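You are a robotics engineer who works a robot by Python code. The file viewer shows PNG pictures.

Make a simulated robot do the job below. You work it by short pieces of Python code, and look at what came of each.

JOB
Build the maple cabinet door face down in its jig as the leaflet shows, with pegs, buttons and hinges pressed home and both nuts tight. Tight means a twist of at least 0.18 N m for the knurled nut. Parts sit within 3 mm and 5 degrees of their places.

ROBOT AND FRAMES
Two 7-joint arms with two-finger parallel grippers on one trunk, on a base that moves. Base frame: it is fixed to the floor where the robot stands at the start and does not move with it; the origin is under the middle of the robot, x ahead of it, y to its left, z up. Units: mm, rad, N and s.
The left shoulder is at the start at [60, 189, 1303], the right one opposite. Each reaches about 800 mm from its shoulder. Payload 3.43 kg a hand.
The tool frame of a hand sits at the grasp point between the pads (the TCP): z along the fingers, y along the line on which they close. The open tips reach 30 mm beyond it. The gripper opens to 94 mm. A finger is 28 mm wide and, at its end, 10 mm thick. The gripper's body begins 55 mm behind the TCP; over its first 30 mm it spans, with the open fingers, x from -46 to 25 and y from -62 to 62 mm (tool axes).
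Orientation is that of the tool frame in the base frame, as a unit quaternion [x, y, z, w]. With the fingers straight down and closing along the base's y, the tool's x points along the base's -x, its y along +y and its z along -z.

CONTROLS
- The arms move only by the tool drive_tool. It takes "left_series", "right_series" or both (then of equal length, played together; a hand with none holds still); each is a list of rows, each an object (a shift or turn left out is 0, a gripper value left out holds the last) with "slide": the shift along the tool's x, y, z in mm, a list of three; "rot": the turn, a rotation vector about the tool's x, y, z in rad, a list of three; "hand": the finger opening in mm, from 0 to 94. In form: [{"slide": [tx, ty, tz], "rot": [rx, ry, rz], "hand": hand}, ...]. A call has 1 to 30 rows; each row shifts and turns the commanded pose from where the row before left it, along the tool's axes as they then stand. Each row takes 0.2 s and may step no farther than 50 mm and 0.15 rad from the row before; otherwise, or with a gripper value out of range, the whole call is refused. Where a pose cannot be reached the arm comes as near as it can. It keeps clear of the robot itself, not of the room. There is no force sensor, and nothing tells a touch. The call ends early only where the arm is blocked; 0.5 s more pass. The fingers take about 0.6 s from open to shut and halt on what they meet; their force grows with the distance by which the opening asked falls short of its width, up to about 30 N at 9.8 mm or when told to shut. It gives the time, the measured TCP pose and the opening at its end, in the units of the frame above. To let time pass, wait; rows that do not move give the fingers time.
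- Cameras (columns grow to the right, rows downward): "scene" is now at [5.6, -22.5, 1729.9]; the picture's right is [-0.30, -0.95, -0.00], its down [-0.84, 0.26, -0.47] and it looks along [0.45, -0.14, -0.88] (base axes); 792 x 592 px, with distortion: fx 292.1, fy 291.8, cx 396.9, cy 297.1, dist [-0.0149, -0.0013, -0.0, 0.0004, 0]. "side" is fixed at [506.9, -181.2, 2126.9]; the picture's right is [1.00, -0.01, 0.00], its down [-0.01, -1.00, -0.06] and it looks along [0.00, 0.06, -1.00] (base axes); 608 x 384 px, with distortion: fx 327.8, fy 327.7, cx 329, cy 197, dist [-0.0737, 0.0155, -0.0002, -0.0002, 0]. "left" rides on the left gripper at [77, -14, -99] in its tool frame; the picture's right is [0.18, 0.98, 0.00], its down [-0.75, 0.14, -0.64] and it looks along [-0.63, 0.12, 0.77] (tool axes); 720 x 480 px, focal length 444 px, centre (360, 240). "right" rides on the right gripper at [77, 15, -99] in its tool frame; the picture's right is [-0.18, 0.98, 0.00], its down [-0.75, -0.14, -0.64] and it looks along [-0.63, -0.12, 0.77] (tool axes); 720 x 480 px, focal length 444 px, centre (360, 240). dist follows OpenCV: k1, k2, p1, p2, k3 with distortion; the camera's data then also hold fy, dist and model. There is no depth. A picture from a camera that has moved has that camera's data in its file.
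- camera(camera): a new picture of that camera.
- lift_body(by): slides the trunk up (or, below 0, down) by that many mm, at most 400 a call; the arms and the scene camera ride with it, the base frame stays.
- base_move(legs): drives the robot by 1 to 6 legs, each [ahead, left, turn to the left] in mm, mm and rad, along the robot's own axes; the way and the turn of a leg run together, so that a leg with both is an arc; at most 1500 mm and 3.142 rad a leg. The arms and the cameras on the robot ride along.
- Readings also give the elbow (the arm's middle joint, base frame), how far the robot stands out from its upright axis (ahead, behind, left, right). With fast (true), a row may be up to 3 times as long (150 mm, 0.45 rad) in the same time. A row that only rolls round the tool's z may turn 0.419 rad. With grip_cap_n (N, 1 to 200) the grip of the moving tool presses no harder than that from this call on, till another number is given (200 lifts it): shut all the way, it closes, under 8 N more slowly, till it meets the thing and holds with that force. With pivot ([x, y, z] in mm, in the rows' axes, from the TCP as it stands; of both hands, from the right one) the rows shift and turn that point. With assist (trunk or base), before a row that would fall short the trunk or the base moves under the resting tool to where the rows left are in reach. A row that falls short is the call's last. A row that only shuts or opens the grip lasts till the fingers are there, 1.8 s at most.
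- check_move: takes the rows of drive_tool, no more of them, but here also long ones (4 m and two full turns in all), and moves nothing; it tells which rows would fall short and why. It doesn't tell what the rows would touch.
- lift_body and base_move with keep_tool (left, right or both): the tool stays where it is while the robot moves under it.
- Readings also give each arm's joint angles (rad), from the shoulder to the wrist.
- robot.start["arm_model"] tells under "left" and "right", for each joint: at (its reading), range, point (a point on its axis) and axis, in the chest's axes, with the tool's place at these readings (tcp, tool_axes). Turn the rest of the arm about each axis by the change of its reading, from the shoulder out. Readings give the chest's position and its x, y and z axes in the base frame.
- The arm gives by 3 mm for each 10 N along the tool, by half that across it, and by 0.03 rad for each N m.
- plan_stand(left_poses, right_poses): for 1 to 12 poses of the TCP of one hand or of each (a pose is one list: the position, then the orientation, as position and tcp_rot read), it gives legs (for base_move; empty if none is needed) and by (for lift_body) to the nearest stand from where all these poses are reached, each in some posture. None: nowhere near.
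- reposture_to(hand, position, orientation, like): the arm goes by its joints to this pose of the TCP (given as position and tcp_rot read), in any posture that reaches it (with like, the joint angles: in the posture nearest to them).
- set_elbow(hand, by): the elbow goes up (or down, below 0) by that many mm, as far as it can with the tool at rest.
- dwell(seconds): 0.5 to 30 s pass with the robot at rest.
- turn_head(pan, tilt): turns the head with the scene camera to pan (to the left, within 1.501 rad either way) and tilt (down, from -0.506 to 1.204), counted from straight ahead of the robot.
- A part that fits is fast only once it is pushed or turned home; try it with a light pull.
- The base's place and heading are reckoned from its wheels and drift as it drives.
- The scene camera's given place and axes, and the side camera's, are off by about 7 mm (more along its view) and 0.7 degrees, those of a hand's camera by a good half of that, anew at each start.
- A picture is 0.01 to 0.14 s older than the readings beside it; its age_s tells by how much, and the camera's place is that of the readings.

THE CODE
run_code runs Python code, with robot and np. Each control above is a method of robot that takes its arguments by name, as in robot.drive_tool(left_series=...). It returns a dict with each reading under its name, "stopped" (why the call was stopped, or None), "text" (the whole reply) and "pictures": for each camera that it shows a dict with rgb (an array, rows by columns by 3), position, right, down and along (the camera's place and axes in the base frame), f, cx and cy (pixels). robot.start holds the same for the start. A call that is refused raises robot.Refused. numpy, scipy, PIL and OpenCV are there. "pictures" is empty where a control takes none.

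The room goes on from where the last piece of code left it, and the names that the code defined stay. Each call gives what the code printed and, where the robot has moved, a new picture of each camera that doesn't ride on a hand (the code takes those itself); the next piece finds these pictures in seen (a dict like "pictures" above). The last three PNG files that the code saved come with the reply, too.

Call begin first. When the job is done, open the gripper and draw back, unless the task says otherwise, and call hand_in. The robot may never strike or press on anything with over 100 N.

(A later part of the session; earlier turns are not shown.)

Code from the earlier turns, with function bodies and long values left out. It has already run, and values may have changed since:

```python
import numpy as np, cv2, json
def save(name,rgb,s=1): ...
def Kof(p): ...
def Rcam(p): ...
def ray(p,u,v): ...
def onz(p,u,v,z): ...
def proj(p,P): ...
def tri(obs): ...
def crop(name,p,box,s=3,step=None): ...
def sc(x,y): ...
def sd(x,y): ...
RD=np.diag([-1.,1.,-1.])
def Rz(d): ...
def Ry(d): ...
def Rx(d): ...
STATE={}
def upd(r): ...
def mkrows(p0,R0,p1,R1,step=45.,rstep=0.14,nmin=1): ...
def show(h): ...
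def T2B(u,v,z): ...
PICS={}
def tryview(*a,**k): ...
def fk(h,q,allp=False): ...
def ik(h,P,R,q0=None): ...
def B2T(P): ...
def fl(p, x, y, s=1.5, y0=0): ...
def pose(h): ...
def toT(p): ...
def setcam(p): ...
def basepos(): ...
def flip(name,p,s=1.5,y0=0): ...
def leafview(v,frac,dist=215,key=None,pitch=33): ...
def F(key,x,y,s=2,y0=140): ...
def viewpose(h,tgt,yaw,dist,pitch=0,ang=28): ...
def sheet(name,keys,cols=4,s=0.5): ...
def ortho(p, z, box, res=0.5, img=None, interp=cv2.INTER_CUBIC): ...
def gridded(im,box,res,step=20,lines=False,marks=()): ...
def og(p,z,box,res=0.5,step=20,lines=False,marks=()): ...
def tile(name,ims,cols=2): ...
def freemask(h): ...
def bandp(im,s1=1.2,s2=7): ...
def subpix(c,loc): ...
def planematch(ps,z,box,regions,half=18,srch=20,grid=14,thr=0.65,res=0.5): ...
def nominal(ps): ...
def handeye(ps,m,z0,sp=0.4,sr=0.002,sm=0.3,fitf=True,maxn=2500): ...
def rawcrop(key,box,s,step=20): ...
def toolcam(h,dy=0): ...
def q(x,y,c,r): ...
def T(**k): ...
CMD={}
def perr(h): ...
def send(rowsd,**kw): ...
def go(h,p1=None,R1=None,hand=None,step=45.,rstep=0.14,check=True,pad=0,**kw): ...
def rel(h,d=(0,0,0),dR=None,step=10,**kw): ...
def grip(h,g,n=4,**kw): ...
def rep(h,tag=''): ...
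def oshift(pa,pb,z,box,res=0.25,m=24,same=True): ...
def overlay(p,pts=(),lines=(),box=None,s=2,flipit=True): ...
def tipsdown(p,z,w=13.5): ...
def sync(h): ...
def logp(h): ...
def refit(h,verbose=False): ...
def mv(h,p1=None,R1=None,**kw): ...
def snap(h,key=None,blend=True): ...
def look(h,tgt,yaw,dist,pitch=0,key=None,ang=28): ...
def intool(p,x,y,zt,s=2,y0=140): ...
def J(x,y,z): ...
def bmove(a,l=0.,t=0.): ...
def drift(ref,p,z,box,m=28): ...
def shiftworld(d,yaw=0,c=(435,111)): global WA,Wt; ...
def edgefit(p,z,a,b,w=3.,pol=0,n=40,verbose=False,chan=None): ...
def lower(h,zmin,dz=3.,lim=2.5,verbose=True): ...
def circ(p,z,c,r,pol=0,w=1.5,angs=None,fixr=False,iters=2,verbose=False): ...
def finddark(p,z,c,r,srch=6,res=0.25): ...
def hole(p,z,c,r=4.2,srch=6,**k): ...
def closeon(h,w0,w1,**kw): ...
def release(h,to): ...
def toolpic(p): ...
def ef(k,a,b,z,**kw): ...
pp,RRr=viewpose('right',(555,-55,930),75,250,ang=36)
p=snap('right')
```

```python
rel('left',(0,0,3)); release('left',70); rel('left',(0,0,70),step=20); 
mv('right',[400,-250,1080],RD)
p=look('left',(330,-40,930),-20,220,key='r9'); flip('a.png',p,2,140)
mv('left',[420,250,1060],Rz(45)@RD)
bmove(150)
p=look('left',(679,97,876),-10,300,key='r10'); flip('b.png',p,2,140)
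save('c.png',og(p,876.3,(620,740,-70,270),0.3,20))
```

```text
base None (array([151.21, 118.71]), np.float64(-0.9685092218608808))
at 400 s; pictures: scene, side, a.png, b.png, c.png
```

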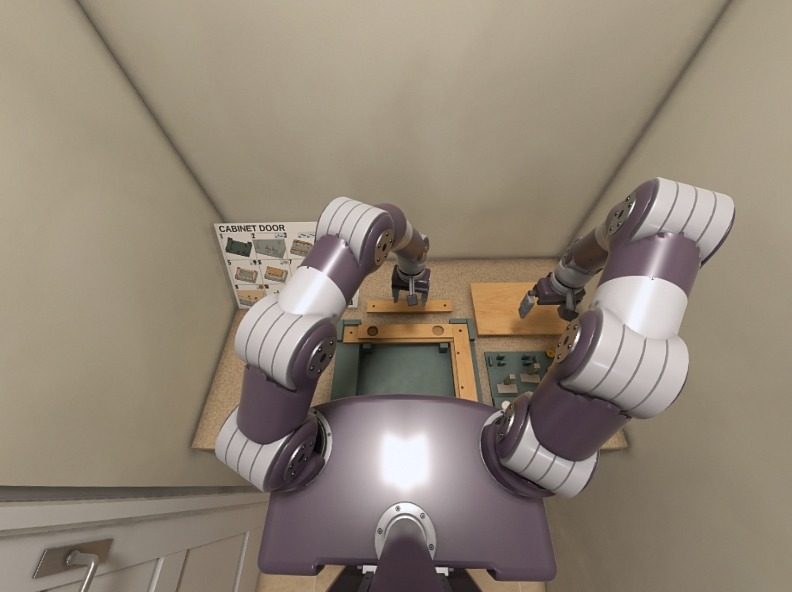

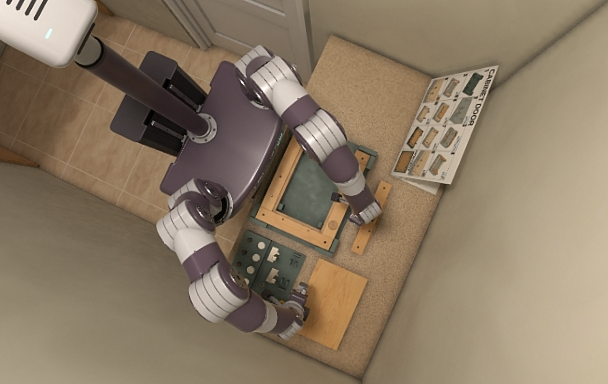

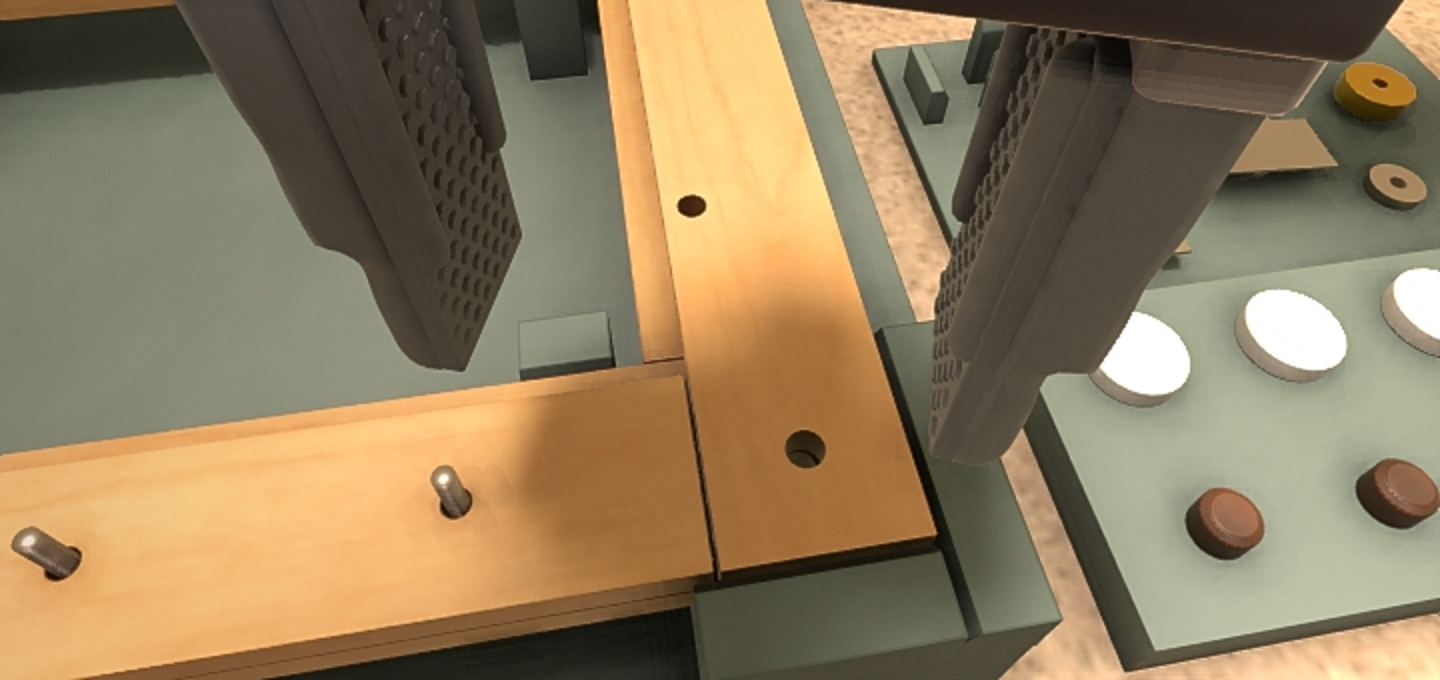

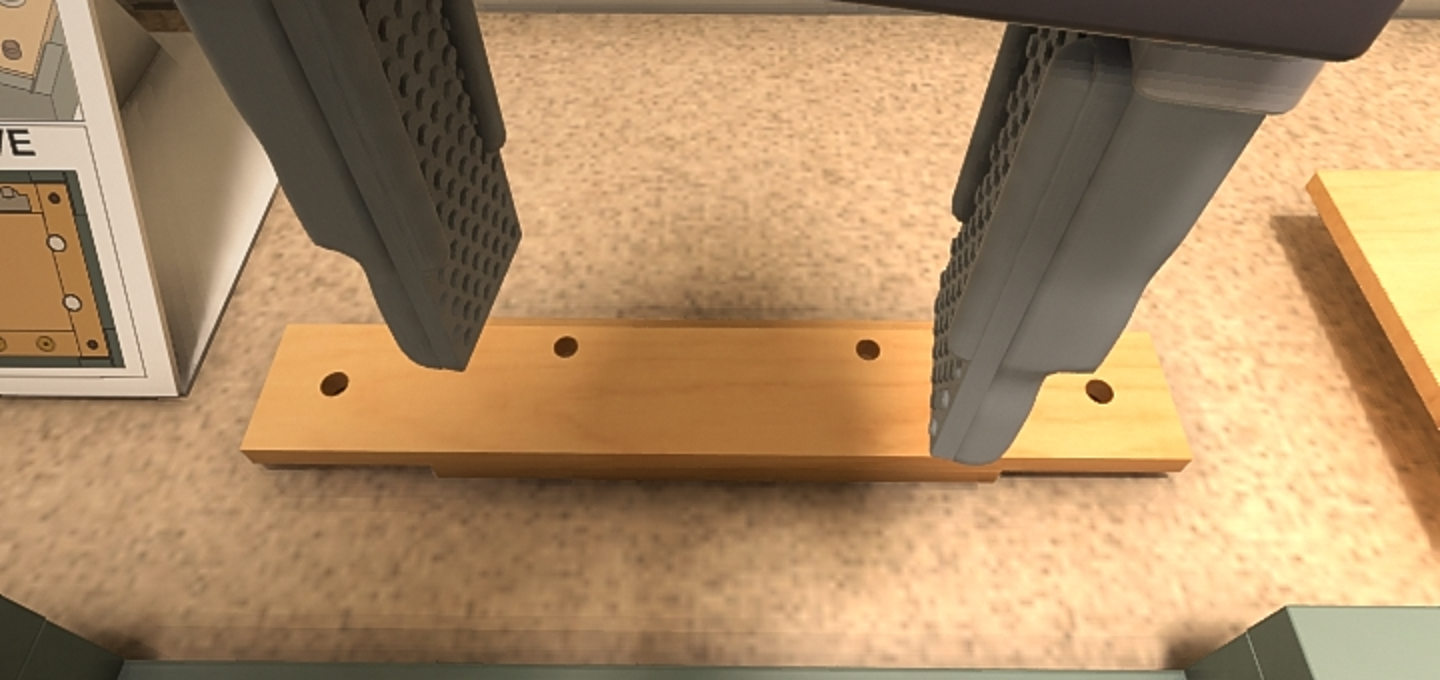

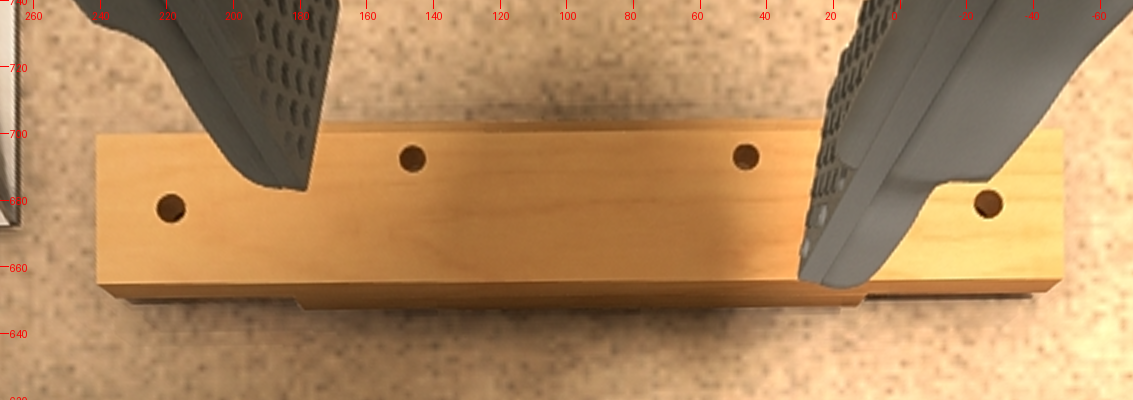

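```python
a=hole('r10',876.3,(677.5,218.8))[0];b=hole('r10',876.3,(678.9,-26.4))[0];c=(a+b)/2;yaw=np.degrees(np.arctan2(*(a-b)[::-1]));print(c,yaw,np.linalg.norm(a-b))
RR=Rz(yaw)@RD
mv('left',[c[0]+5,c[1],1000],RR,hand=72); mv('left',[c[0]+5,c[1],925],RR,step=20,pad=1); rep('left')
p=snap('left','r11'); h1=hole(p,876.3,(692.5,146.3),verbose=True)[0]
d=np.r_[h1,0]-(p['tp']+p['tR']@[-50,-9.5,0]); d[2]=0; print(d); assert np.linalg.norm(d)<4
rel('left',d+[0,0,-33.5],step=9); rep('left')
print(closeon('left',66,55)); pg=snap('left','r12')
rel('left',(0,0,10),step=4); assert 52<STATE['left_finger_gap']<56
rel('left',(0,0,110),step=22); rep('left'); p=snap('left','r13')
zt=pg['tp'][2]-876.3; print('top in tool',zt); tp_=toolpic(p)
hh=hole(tp_,zt,(-50,-9.5),verbose=True);hh2=hole(tp_,zt,(50,-9.5),verbose=True)
edgefit(tp_,zt,(-65,27.5),(40,27.5),verbose=True,w=2); edgefit(tp_,zt,(-65,-17.5),(40,-17.5),verbose=True,w=2)
flip('a.png',p,2,140)
```

```text
[678.26  96.2 ] 90.31858322360947 245.22831817234567
 left cmd [683.39  96.09 925.22] err [0.22 0.14 0.38] mrad [-2.9  0.5 -3.1] gap 71.6 chest 1300.2
circle [692.3 146.5] r 3.97 med 0.04
[-0.77  0.27  0.  ]
 left cmd [682.62  96.35 891.72] err [ 0.36 -0.42  0.48] mrad [-2.9  0.5 -3.1] gap 71.6 chest 1300.2
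54.5
 left cmd [ 682.62   96.35 1011.72] err [ 0.42  0.16 -0.52] mrad [ 4.9 -2.1 -3.1] gap 54.5 chest 1300.2
top in tool 15.800000000000068
circle [-51.45  -9.46] r 4.00 med 0.04
circle [135.45 -17.66] r 83.86 med 4.87
edge [-65.    27.82] [40.  27.8] ang -0.01 inl 26 rms 0.02
edge [-65.   -17.53] [ 40.   -17.67] ang -0.08 inl 40 rms 0.02
at 410 s; pictures: scene, side, a.png
```

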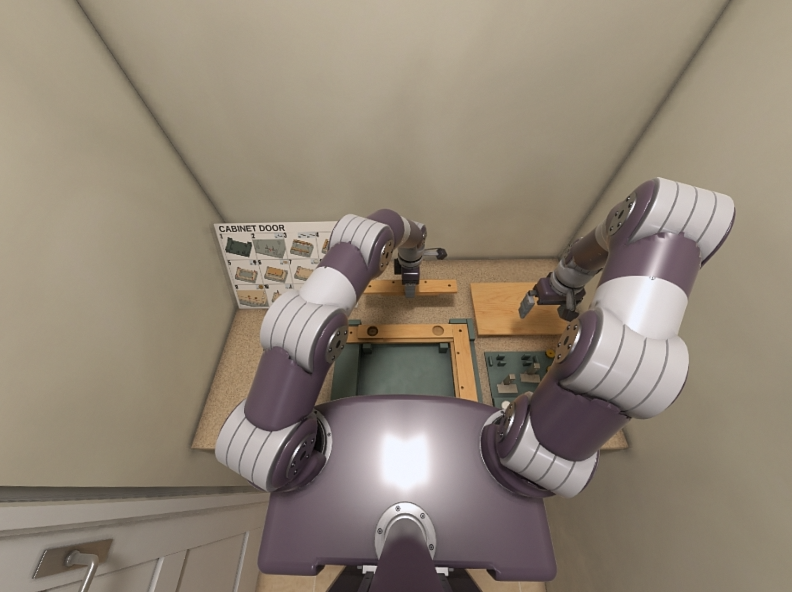

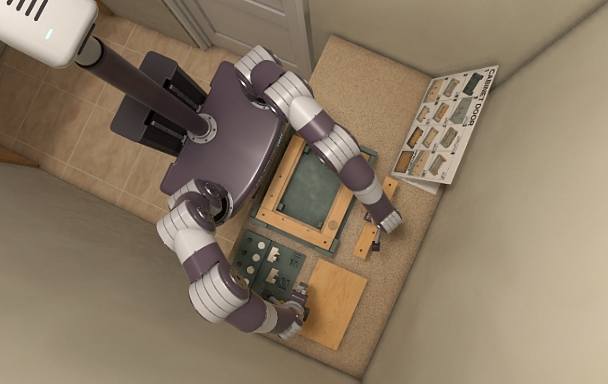

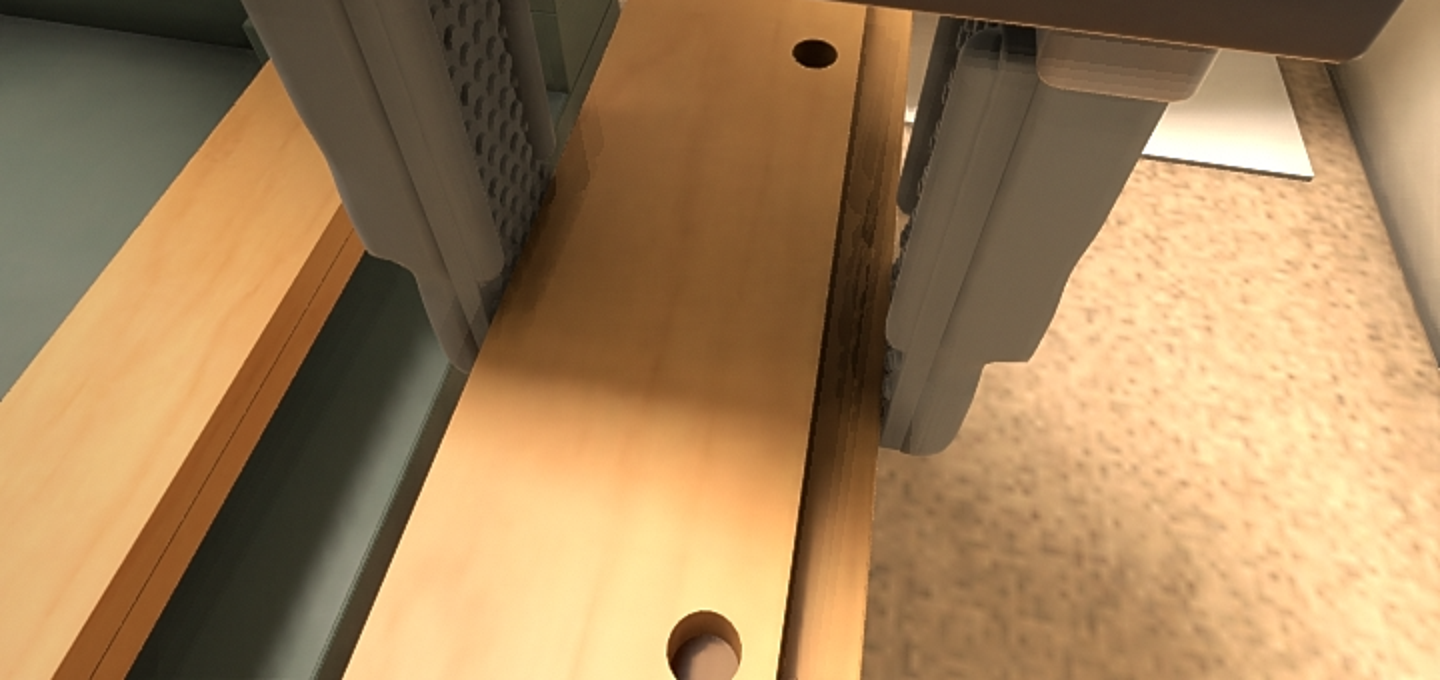

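```python
mv('left',[520,120,1015],RR,step=30); mv('left',[480,200,1015],Rz(0.3)@RD,step=30,rstep=0.1)
mv('left',[440,225,985],Rz(0.3)@RD,step=20,pad=1); rep('left'); p=snap('left','r14'); flip('a.png',p,2,140)
mv('left',[434,274,974],Rz(0.3)@RD,step=10,pad=1); rep('left'); show('left'); p=snap('left','r15'); flip('b.png',p,2,140)
```

```text
left cmd [439.79 224.85 985.06] err [-0.78 -0.52  0.14] mrad [ 1.9 -1.3 -1.7] gap 54.5 chest 1306.0
 left cmd [434.08 274.03 973.88] err [ 0.15 -0.05 -0.48] mrad [ 2.1 -1.1 -1.2] gap 54.5 chest 1305.4
left p [434.22 273.98 973.4 ] z [0.002, 0.002, -1.0] y [-0.004, 1.0, 0.002] gap 54.5 q [-0.131, 0.438, 0.902, 1.955, 0.007, -0.154, 0.14] elb [510.7, 61.1, 1451.8] chest z 1305.4
at 419 s; pictures: scene, side, a.png, b.png
```

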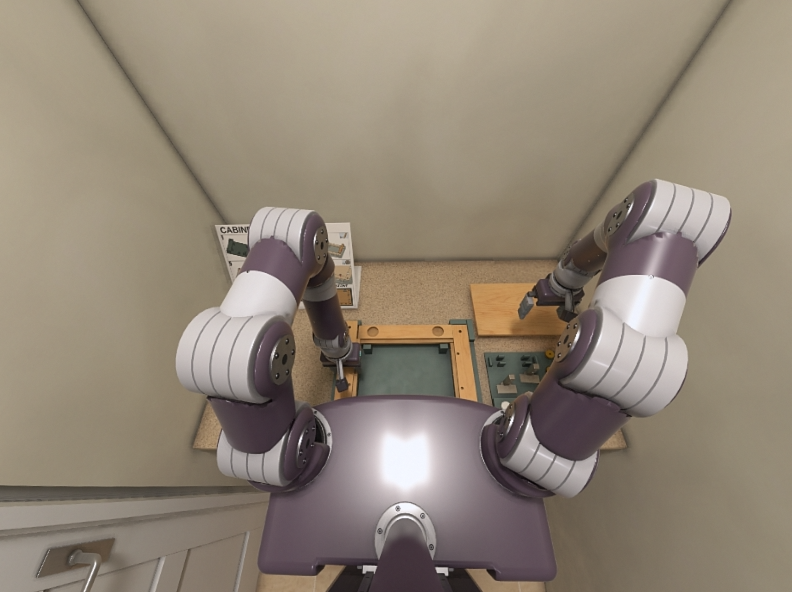

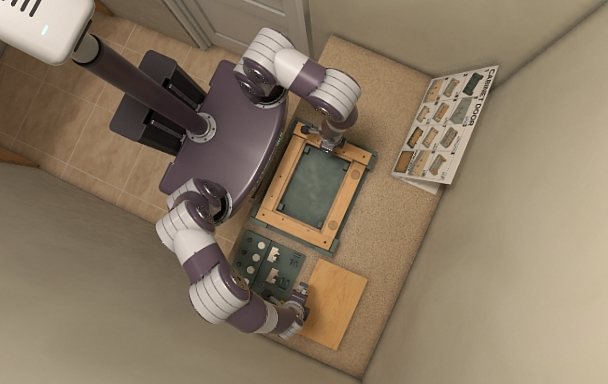

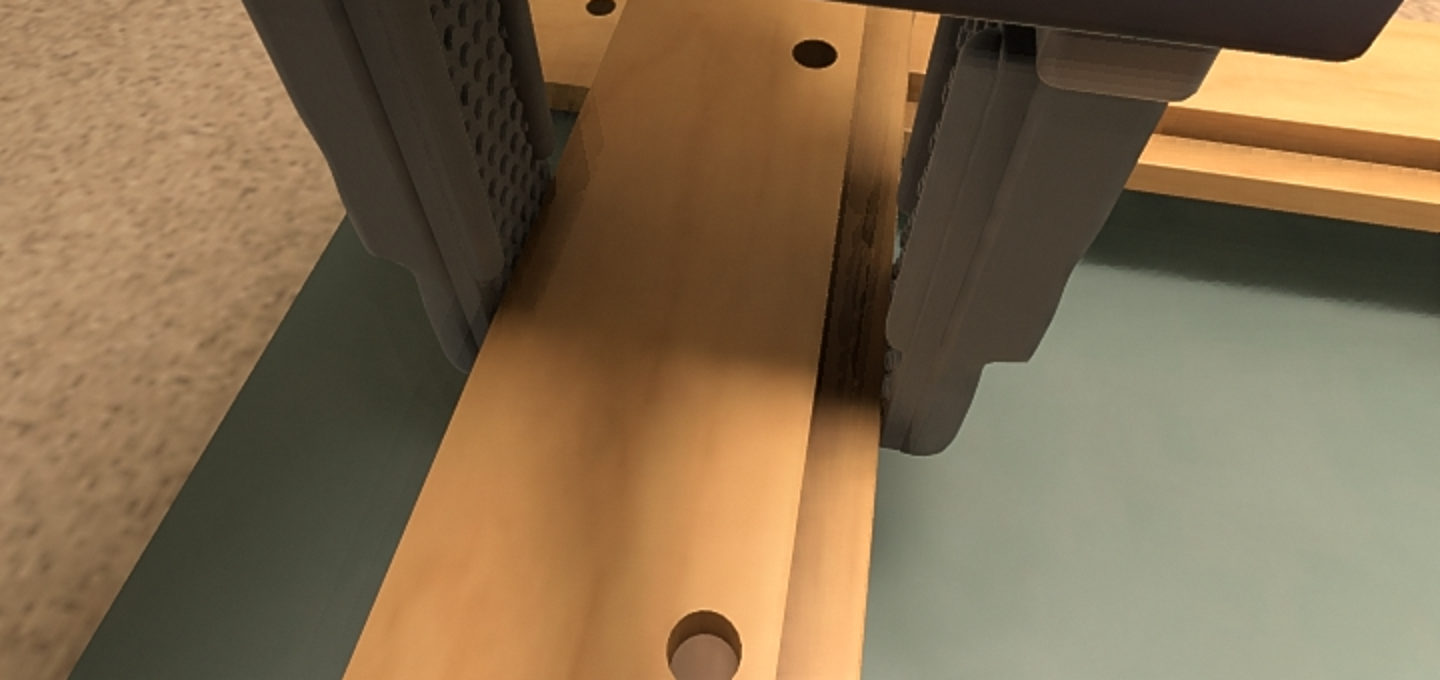

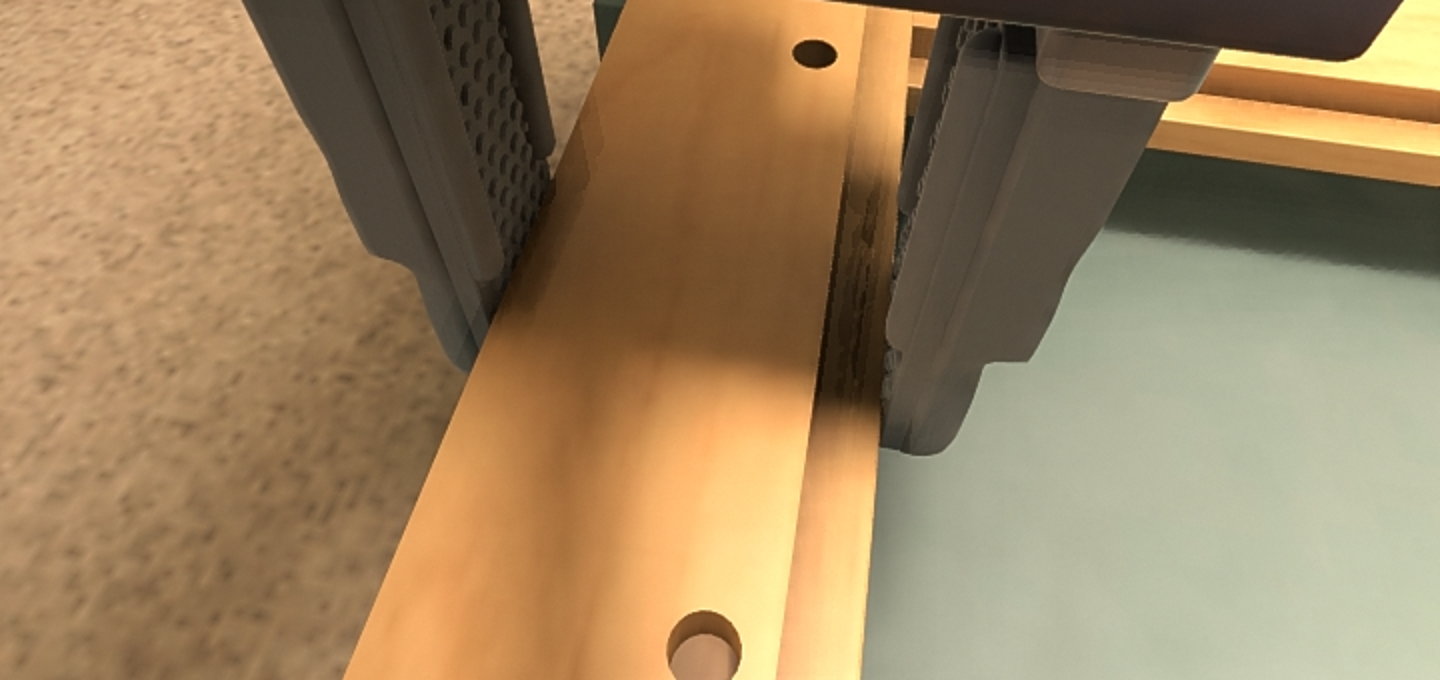

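```python
def yawof(p): return np.degrees(np.arctan2(-p['tR'][1,0],-p['tR'][0,0]))
print('r14',PICS['r14']['tp'],yawof(PICS['r14']))
ef('r14',(343,220),(72,672),910.2); ef('r14',(1145,164),(1435,202),920.4); ef('r14',(1170,108),(1435,141),930.4)
print(onz(*F('r14',600,5),920.4))
print('r15',PICS['r15']['tp'],yawof(PICS['r15']))
ef('r15',(1165,121),(1435,156),920.4); ef('r15',(1215,67),(1435,93),930.4); print(onz(*F('r15',593,3),929.5),onz(*F('r15',601,60),910.2))
print(onz(*F('r14',594,3),929.5))
```

```text
r14 [439.4  224.59 985.13] 0.21417651437161156
edge [479.11 322.02] [380.18 321.57] ang -179.74 inl 40 rms 0.03
edge [524.81 136.97] [524.87  73.44] ang -89.95 inl 40 rms 0.02
edge [534.96 133.88] [535.06  76.43] ang -89.9 inl 40 rms 0.03
[557.83 279.92 920.4 ]
r15 [434.15 274.   973.64] 0.21417651437161156
edge [522.71 185.73] [522.72 128.67] ang -89.99 inl 40 rms 0.03
edge [532.38 177.58] [532.66 131.7 ] ang -89.65 inl 40 rms 0.02
[527.39 321.7  929.5 ] [528.77 322.06 910.2 ]
[547.02 277.5  929.5 ]
at 419 s; pictures: none, as the robot has not moved
```

```python
rel('left',(-1.8,1.5,0))
print(lower('left',942,dz=3))
p=snap('left','r7'); flip('a.png',p,2,140)
```

```text
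z cmd 970.9 meas 972.2 [ 0.46 -0.47] [ 2.  1. -1.] 54.5
  z cmd 967.9 meas 967.1 [-0.04 -0.59] [ 2.  1. -1.] 54.5
  z cmd 964.9 meas 965.2 [ 0.96 -0.13] [ 2.  1. -1.] 54.5
  z cmd 961.9 meas 962.3 [-0.12 -0.41] [ 2.  1. -1.] 54.5
  z cmd 958.9 meas 959.9 [ 1.18 -0.36] [-0.  0.  1.] 54.5
  z cmd 955.9 meas 956.9 [0.22 0.3 ] [2. 1. 1.] 54.5
  z cmd 952.9 meas 952.1 [ 0.33 -1.63] [2. 1. 1.] 54.5
  z cmd 949.9 meas 950.7 [1.06 0.14] [2. 1. 1.] 54.5
  z cmd 946.9 meas 947.1 [0.66 0.28] [-0.  0.  1.] 54.5
  z cmd 943.9 meas 945.5 [-0.22 -0.67] [-1.  2.  1.] 54.5
  z cmd 942.0 meas 945.4 [-0.22 -0.67] [-3.  4. -1.] 54.5
True
at 426 s; pictures: scene, side, a.png
```

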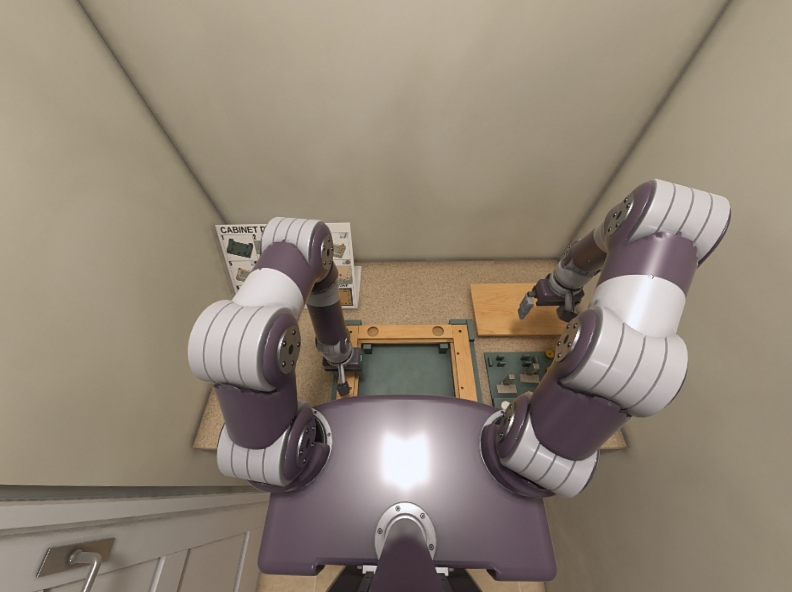

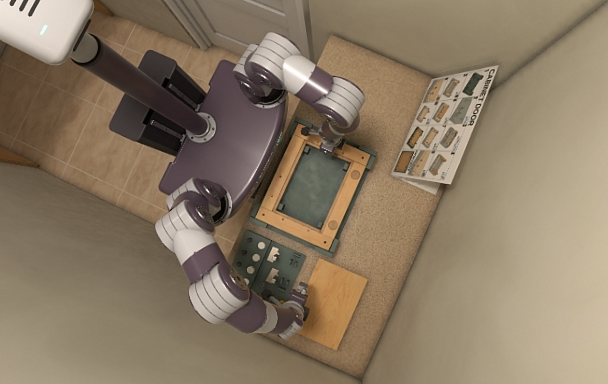

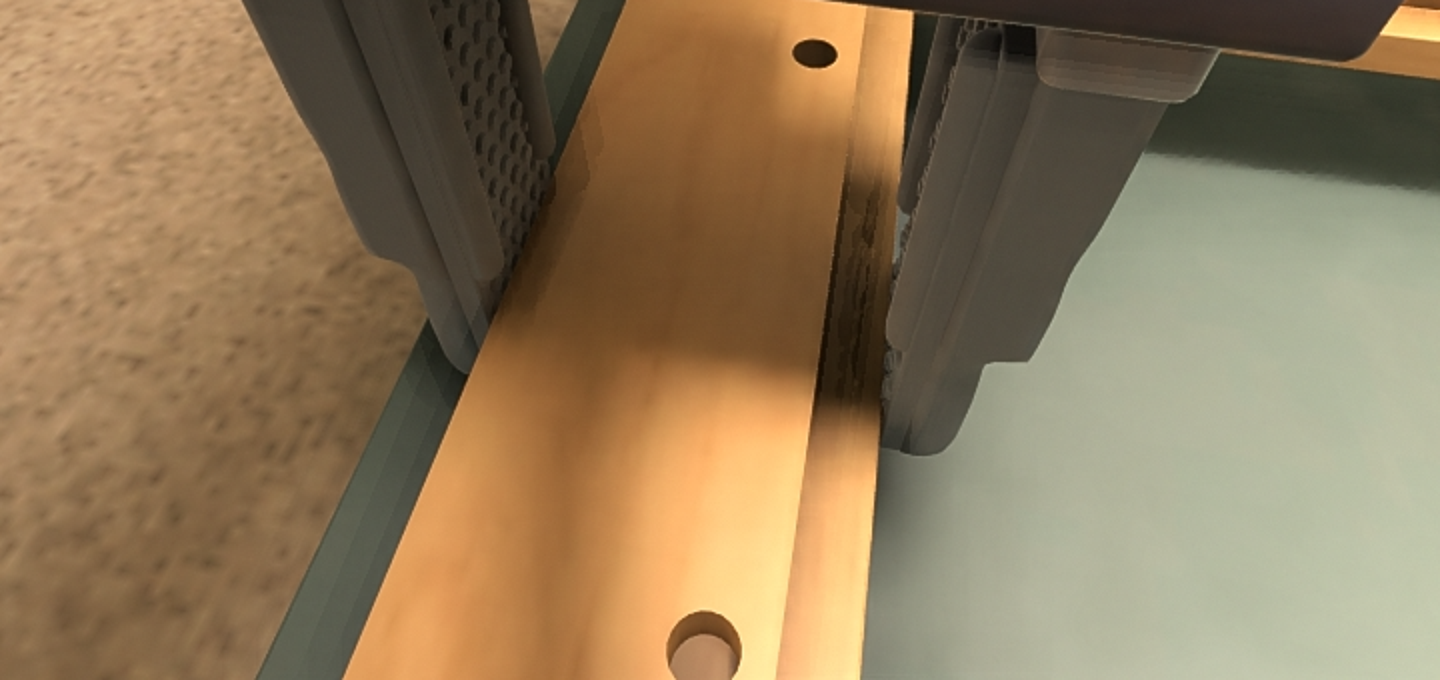

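```python
rel('left',(0,0,3)); release('left',70); rel('left',(0,0,80),step=20); grip('left',94)
bmove(-105,0,np.radians(0.9))
p=look('left',(330,270,930),-10,220,key='q1'); p=look('left',(550,270,930),-10,220,key='q2')
a=hole('q1',930.4,(312,279),verbose=True); b=hole('q2',930.4,(557,280),verbose=True)
tile('a.png',[og('q1',930.4,(260,410,210,330),0.25,20),og('q2',930.4,(470,620,210,330),0.25,20)])
mv('left',[400,380,1060],RD)
p=look('right',(300,-250,890),10,220,key='q3'); flip('b.png',p,2,140); show('right')
p=look('right',(300,-230,890),-80,220,key='q4'); flip('c.png',p,2,140); show('right')
```

```text
base None (array([ 45.54, 117.99]), np.float64(0.12011058888768389))
CHECK left hand would fall short: row 2 (row 2: the arm would meet the robot's body; short by 6.0 mm and 0.052 rad; the last pose is in reach with the trunk moved by 50.0 mm; with assist the robot looks for a place from which the rows are in reach)
Traceback (most recent call last):
  File "code74", line 4, in <module>
    p=look('left',(330,270,930),-10,220,key='q1'); p=look('left',(550,270,930),-10,220,key='q2')
RuntimeError: unreachable
at 432 s; pictures: scene, side
```

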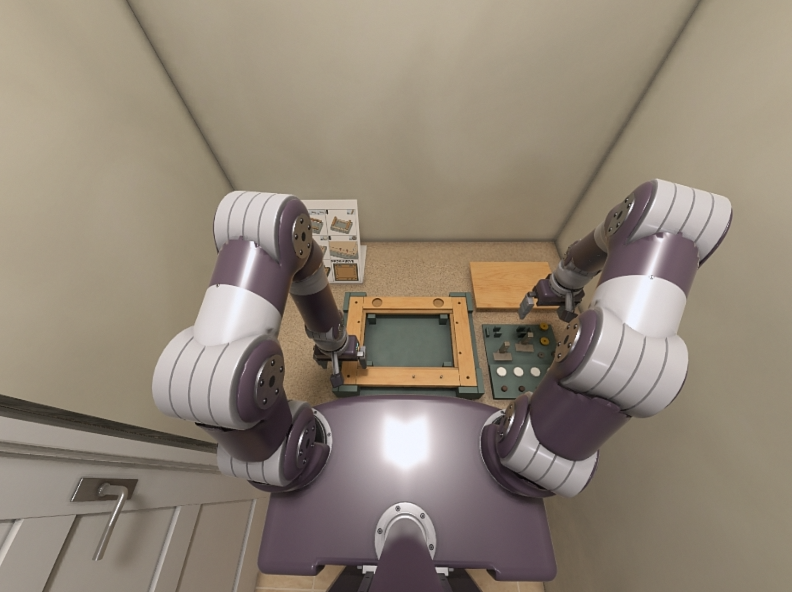

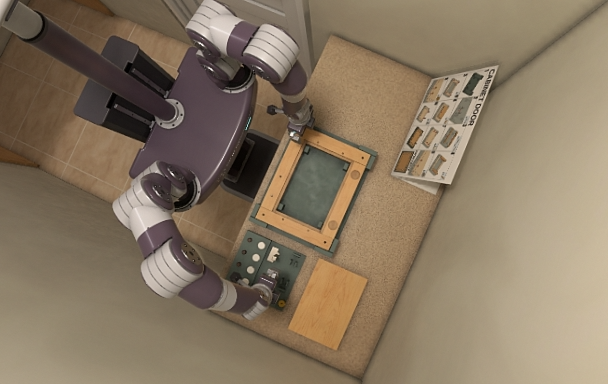

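```python
bmove(-28)
p=look('left',(340,270,930),-10,220,key='q1'); p=look('left',(550,270,930),-10,220,key='q2')
a=hole('q1',930.4,(312,279),verbose=True); b=hole('q2',930.4,(557,280),verbose=True)
tile('a.png',[og('q1',930.4,(260,410,210,330),0.25,20),og('q2',930.4,(470,620,210,330),0.25,20)])
mv('left',[400,380,1060],RD)
p=look('right',(305,-250,890),10,220,key='q3'); flip('b.png',p,2,140); show('right')
p=look('right',(300,-230,890),-80,220,key='q4'); flip('c.png',p,2,140); show('right')
```

```text
base None (array([ 18.07, 117.9 ]), np.float64(0.3492937069400135))
circle [310.14 280.01] r 4.42 med 0.04
circle [556.39 280.04] r 4.37 med 0.04
right p [ 281.68 -251.1   985.4 ] z [0.001, -0.002, -1.0] y [-0.172, 0.985, -0.002] gap 94.1 q [0.733, 0.422, 0.866, 1.826, 0.026, 0.028, -0.927] elb [133.2, -309.8, 1461.5] chest z 1304.7
right p [ 300.7  -207.02  983.7 ] z [0.003, -0.004, -1.0] y [0.985, 0.172, 0.002] gap 94.1 q [0.555, 0.387, 0.913, 1.838, 0.84, 0.0, 0.009] elb [165.6, -285.1, 1460.7] chest z 1304.7
at 444 s; pictures: scene, side, a.png, b.png, c.png
```

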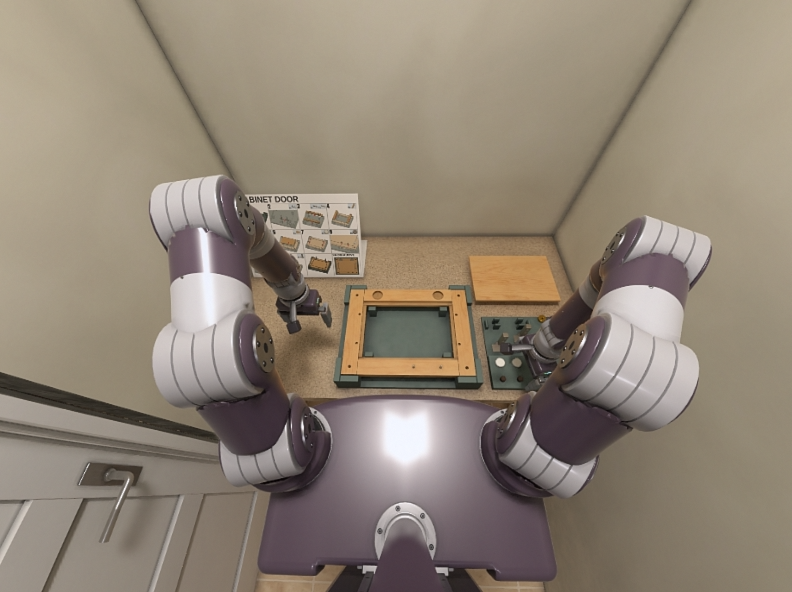

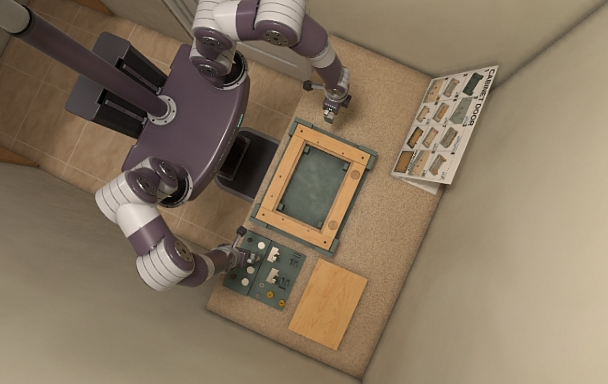

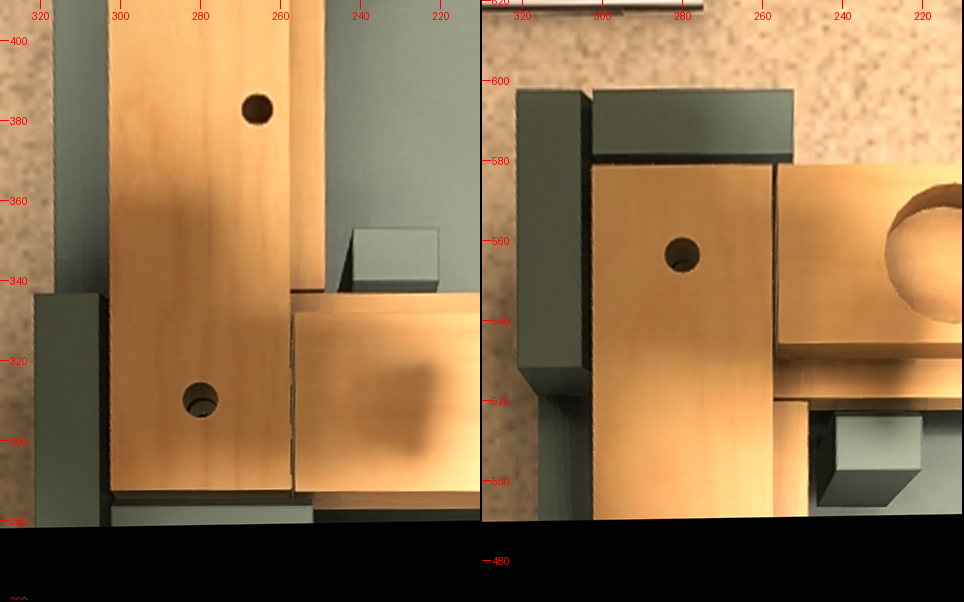

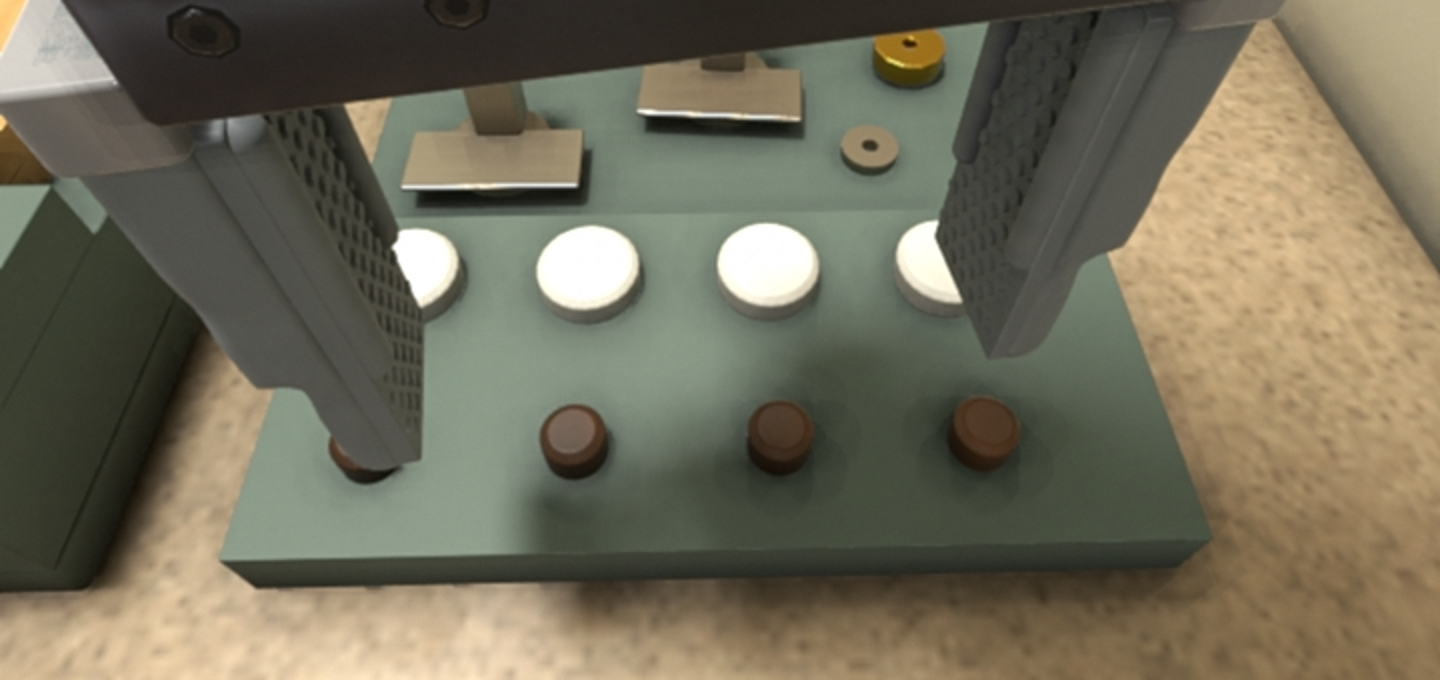

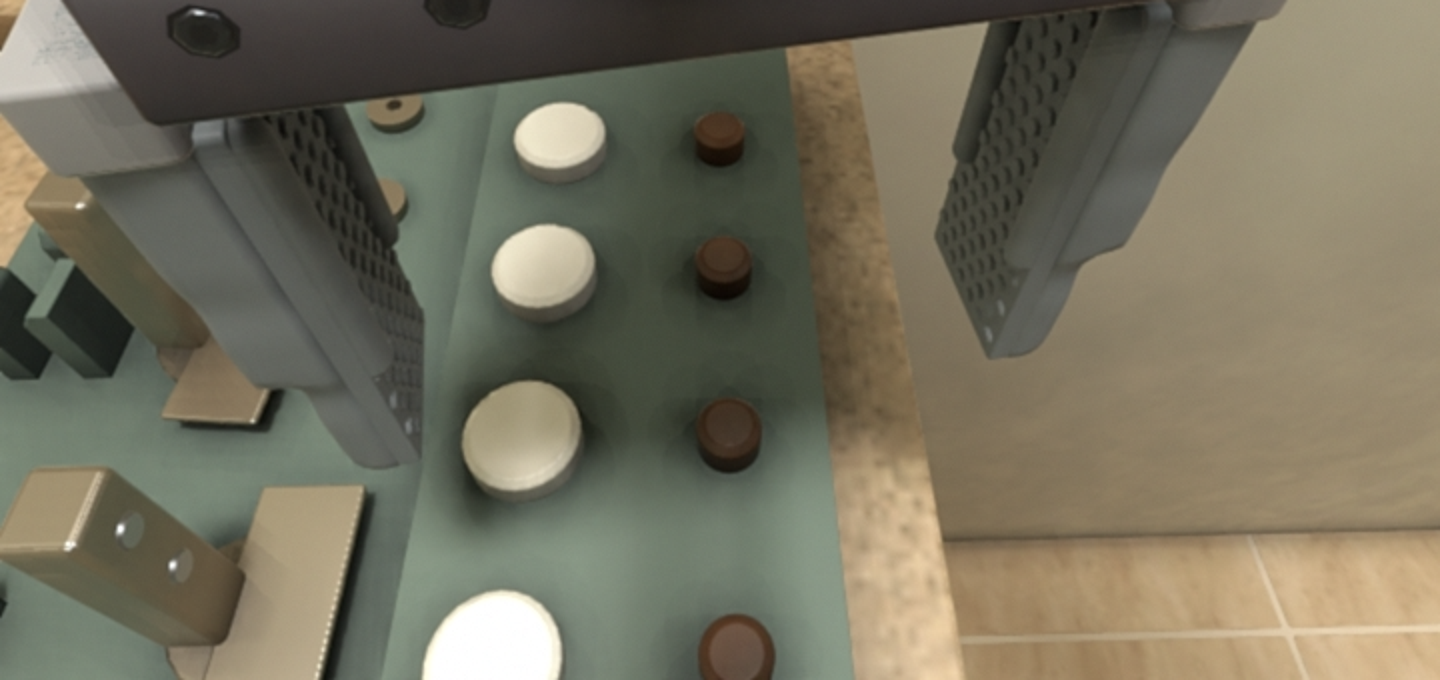

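```python
T(p2=[F('q3',573,432),F('q4',729,425)],p3=[F('q3',780,427),F('q4',724,257)],p4=[F('q3',987,421),F('q4',720,128)],b2=[F('q3',588,265),F('q4',522,430)],b3=[F('q3',768,261),F('q4',543,264)],
  blockcorner=[F('t3',1194,598),F('q3',221,559)],blockc2=[F('t3',778,540),F('t4',431,510)])
for z in (876,878,880,882):
    print(z,ef('q3',(240,559),(1190,540),z,verbose=False)[0][0],ef('q4',(792,70),(851,670),z,verbose=False)[0][0])
tile('a.png',[og('q3',890,(280,375,-350,-150),0.2,10),og('q4',890,(280,375,-350,-150),0.2,10)],1)
```

```text
p2 [ 294.72 -220.14  889.  ] [0.27, 0.27]
p3 [ 294.71 -269.65  889.28] [0.13, 0.13]
p4 [ 294.88 -319.5   889.32] [0.22, 0.22]
b2 [ 344.04 -220.16  888.61] [0.26, 0.26]
b3 [ 344.59 -269.66  887.85] [0.1, 0.1]
blockcorner [ 270.9  -140.51  877.65] [0.87, 0.87]
blockc2 [ 371.18 -139.7   877.29] [0.48, 0.48]
876 270.52166747643315 269.69632750742915
878 269.88119526519984 269.9783304663826
880 269.22119512009425 270.27175822610906
882 268.5575529577088 270.5522835689402
at 444 s; pictures: a.png
```

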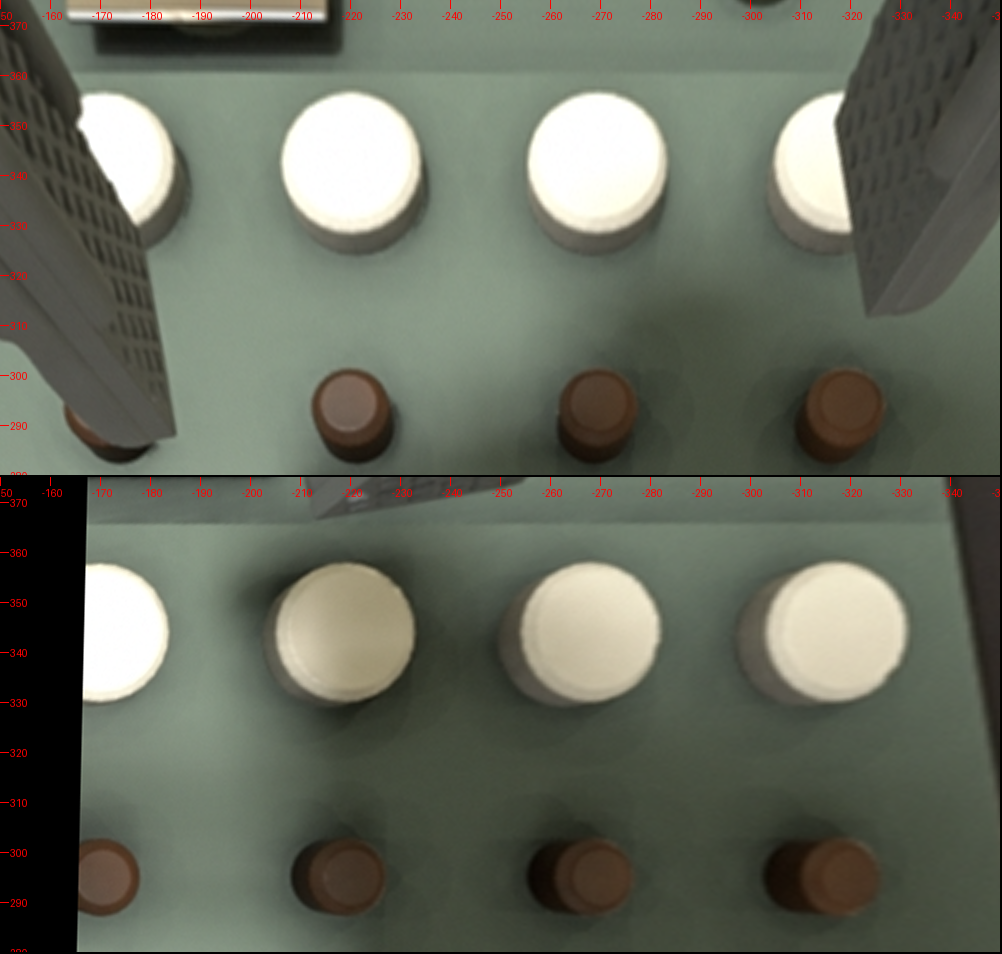

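```python
lib10 = r'''
def cylfit(p,c,r,ztop,zbot,srch=4.,off=0.45,near=True,arc=75,verbose=True,zdir=1,mask=None):
    "upright cylinder's outline: far arc of the top rim, near arc of the bottom rim"
    img=cv2.GaussianBlur(np.sqrt(p['rgb'].astype(np.float32)),(0,0),0.6);c=np.array(c[:2],float)
    d=c-np.array(p['position'][:2]);a0=np.arctan2(d[1],d[0]);A=np.radians(np.arange(-arc,arc+1,5.))
    an=np.r_[a0+A,a0+np.pi+A] if near else a0+A;zz=np.r_[np.full(len(A),ztop),np.full(len(A),zbot)][:len(an)]
    D=np.c_[np.cos(an),np.sin(an)];Rc=Rcam(p);o=np.array(p['position'])
    def samp(P):
        q=(P-o)@Rc;u=(q[...,0]/q[...,2]*p['f']+p['cx']).astype(np.float32);v=(q[...,1]/q[...,2]*p['f']+p['cy']).astype(np.float32)
        return cv2.remap(img,u,v,cv2.INTER_LINEAR)
    for half,st in((srch,0.25),(0.4,0.05)):
        g=np.arange(-half,half+1e-6,st);G=np.stack(np.meshgrid(g,g),-1).reshape(-1,2)+c
        def at(rr): return samp(np.concatenate([G[:,None,:]+D[None]*rr,np.broadcast_to(zz[None,:,None],(len(G),len(an),1))],-1))
        s=np.sqrt(np.linalg.norm(at(r+off)-at(r-off),axis=-1)).mean(1);c=G[s.argmax()]
    if verbose: print('cyl',c,'score %.2f'%s.max())
    return c
def ring(c,r,z): return [[c[0]+r*np.cos(a),c[1]+r*np.sin(a),z] for a in np.linspace(0,2*np.pi,40)]
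def zoom(p,P,half=60,s=5,**kw):
    u,v=proj(p,P)[0];return overlay(p,box=(u-half,v-half,u+half,v+half),s=s,**kw)
'''
open('lib10.py','w').write(lib10); exec(lib10)
mv('right',[380,-330,1080],RD)
mv('left',[380,50,1020],Rz(-20)@RD); mv('left',[294.7,-170.3,990],Rz(0)@RD,hand=30); mv('left',[294.7,-170.3,935],step=20,pad=1); rep('left'); show('left')
p=snap('left','pg1'); c=cylfit(p,(294.7,-170.3),7.5,887.7,877.7)
tile('a.png',[zoom(p,[*c,885],70,4,lines=[ring(c,7.5,887.7),ring(c,7.5,877.7)]),zoom(p,[*c,885],70,4)])
```

```text
left cmd [ 294.84 -170.52  935.05] err [ 0.4  -0.71 -0.15] mrad [-1.   3.7 -1. ] gap 29.5 chest 1304.0
left p [ 295.24 -171.23  934.9 ] z [-0.005, -0.003, -1.0] y [0.002, 1.0, -0.003] gap 29.5 q [-1.147, 1.309, 0.22, 0.867, 0.005, 0.74, 1.138] elb [195.7, -67.9, 1315.2] chest z 1304.0
cyl [ 294.25 -168.5 ] score 1.51
at 452 s; pictures: scene, side, a.png
```

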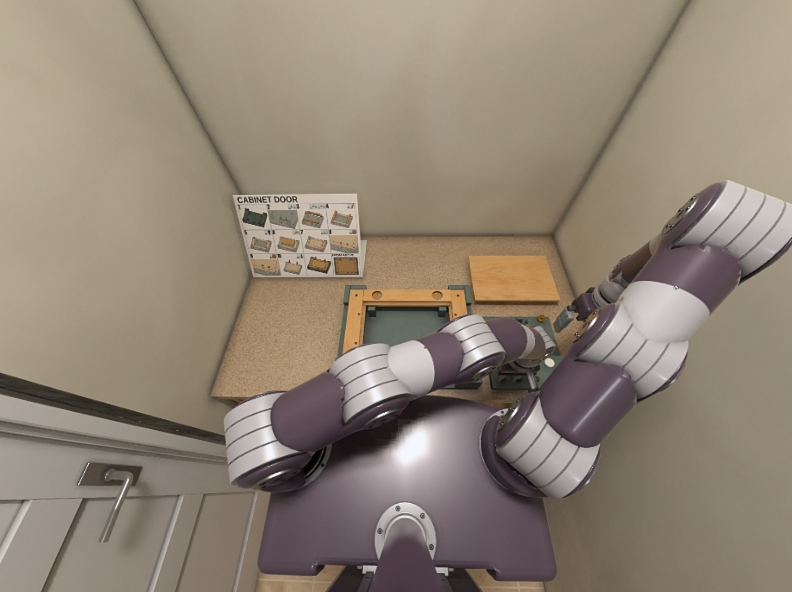

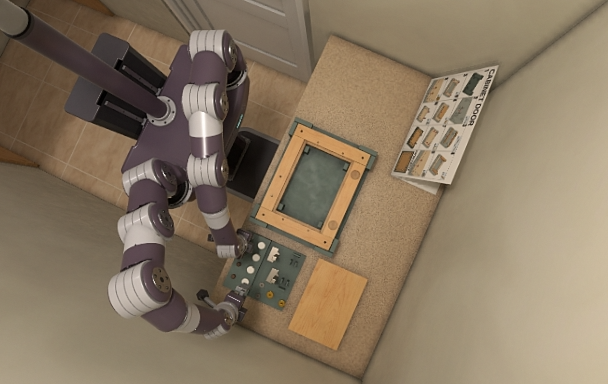

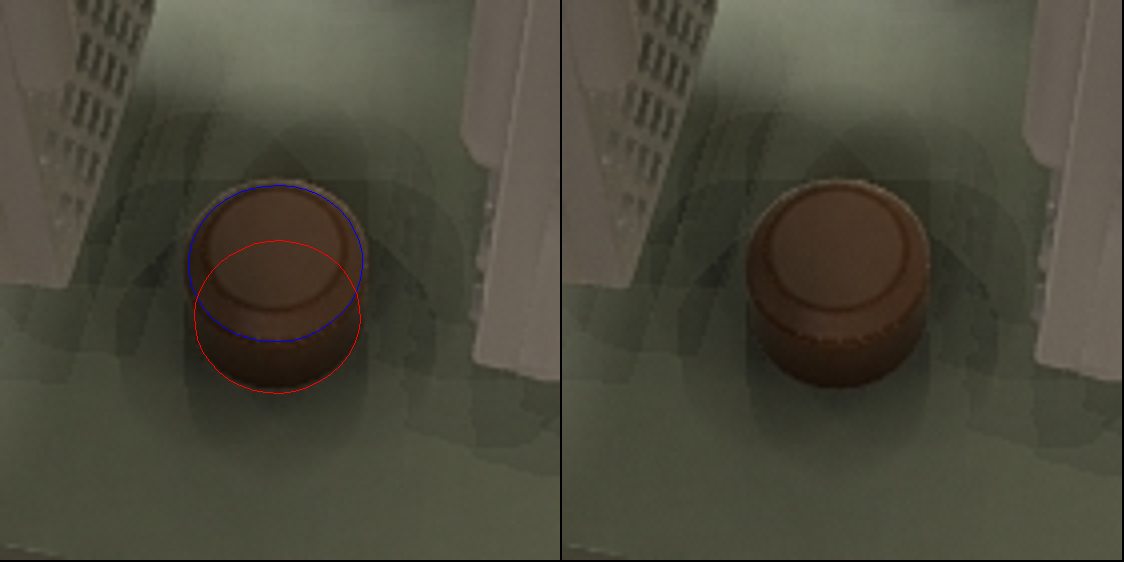

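```python
c=cylfit(p,c,7.9,887.7,880,near=False,arc=100)
d=np.r_[c,0]-p['tp']; d[2]=0; print(d)
rel('left',d); rel('left',(0,0,911.3-CMD['left'][0][2]),step=8); rep('left')
print(closeon('left',26,15)); rep('left'); pg=snap('left','pg2')
rel('left',(0,0,25),step=4); rep('left'); rel('left',(0,0,60),step=20); rep('left'); p=snap('left','pg3')
tile('a.png',[zoom(toolpic(q_),[0,0,35],70,4) for q_ in(pg,p)])
```

```text
cyl [ 293.8  -168.65] score 1.44
[-1.24  2.22  0.  ]
 left cmd [ 293.6  -168.29  911.3 ] err [1.17 0.26 0.9 ] mrad [-0.5  1.7 -1. ] gap 29.5 chest 1304.0
14.8
 left cmd [ 293.6  -168.29  911.3 ] err [ 0.62 -1.42  0.1 ] mrad [ 2.3 -1.8  2.9] gap 14.8 chest 1304.0
 left cmd [ 293.6  -168.29  936.3 ] err [ 1.33 -0.1   0.7 ] mrad [ 6.2 -0.9  1. ] gap 14.8 chest 1304.0
 left cmd [ 293.6  -168.29  996.3 ] err [-0.75  0.59 -0.1 ] mrad [3.8 0.6 1. ] gap 14.8 chest 1304.0
at 459 s; pictures: scene, side, a.png
```

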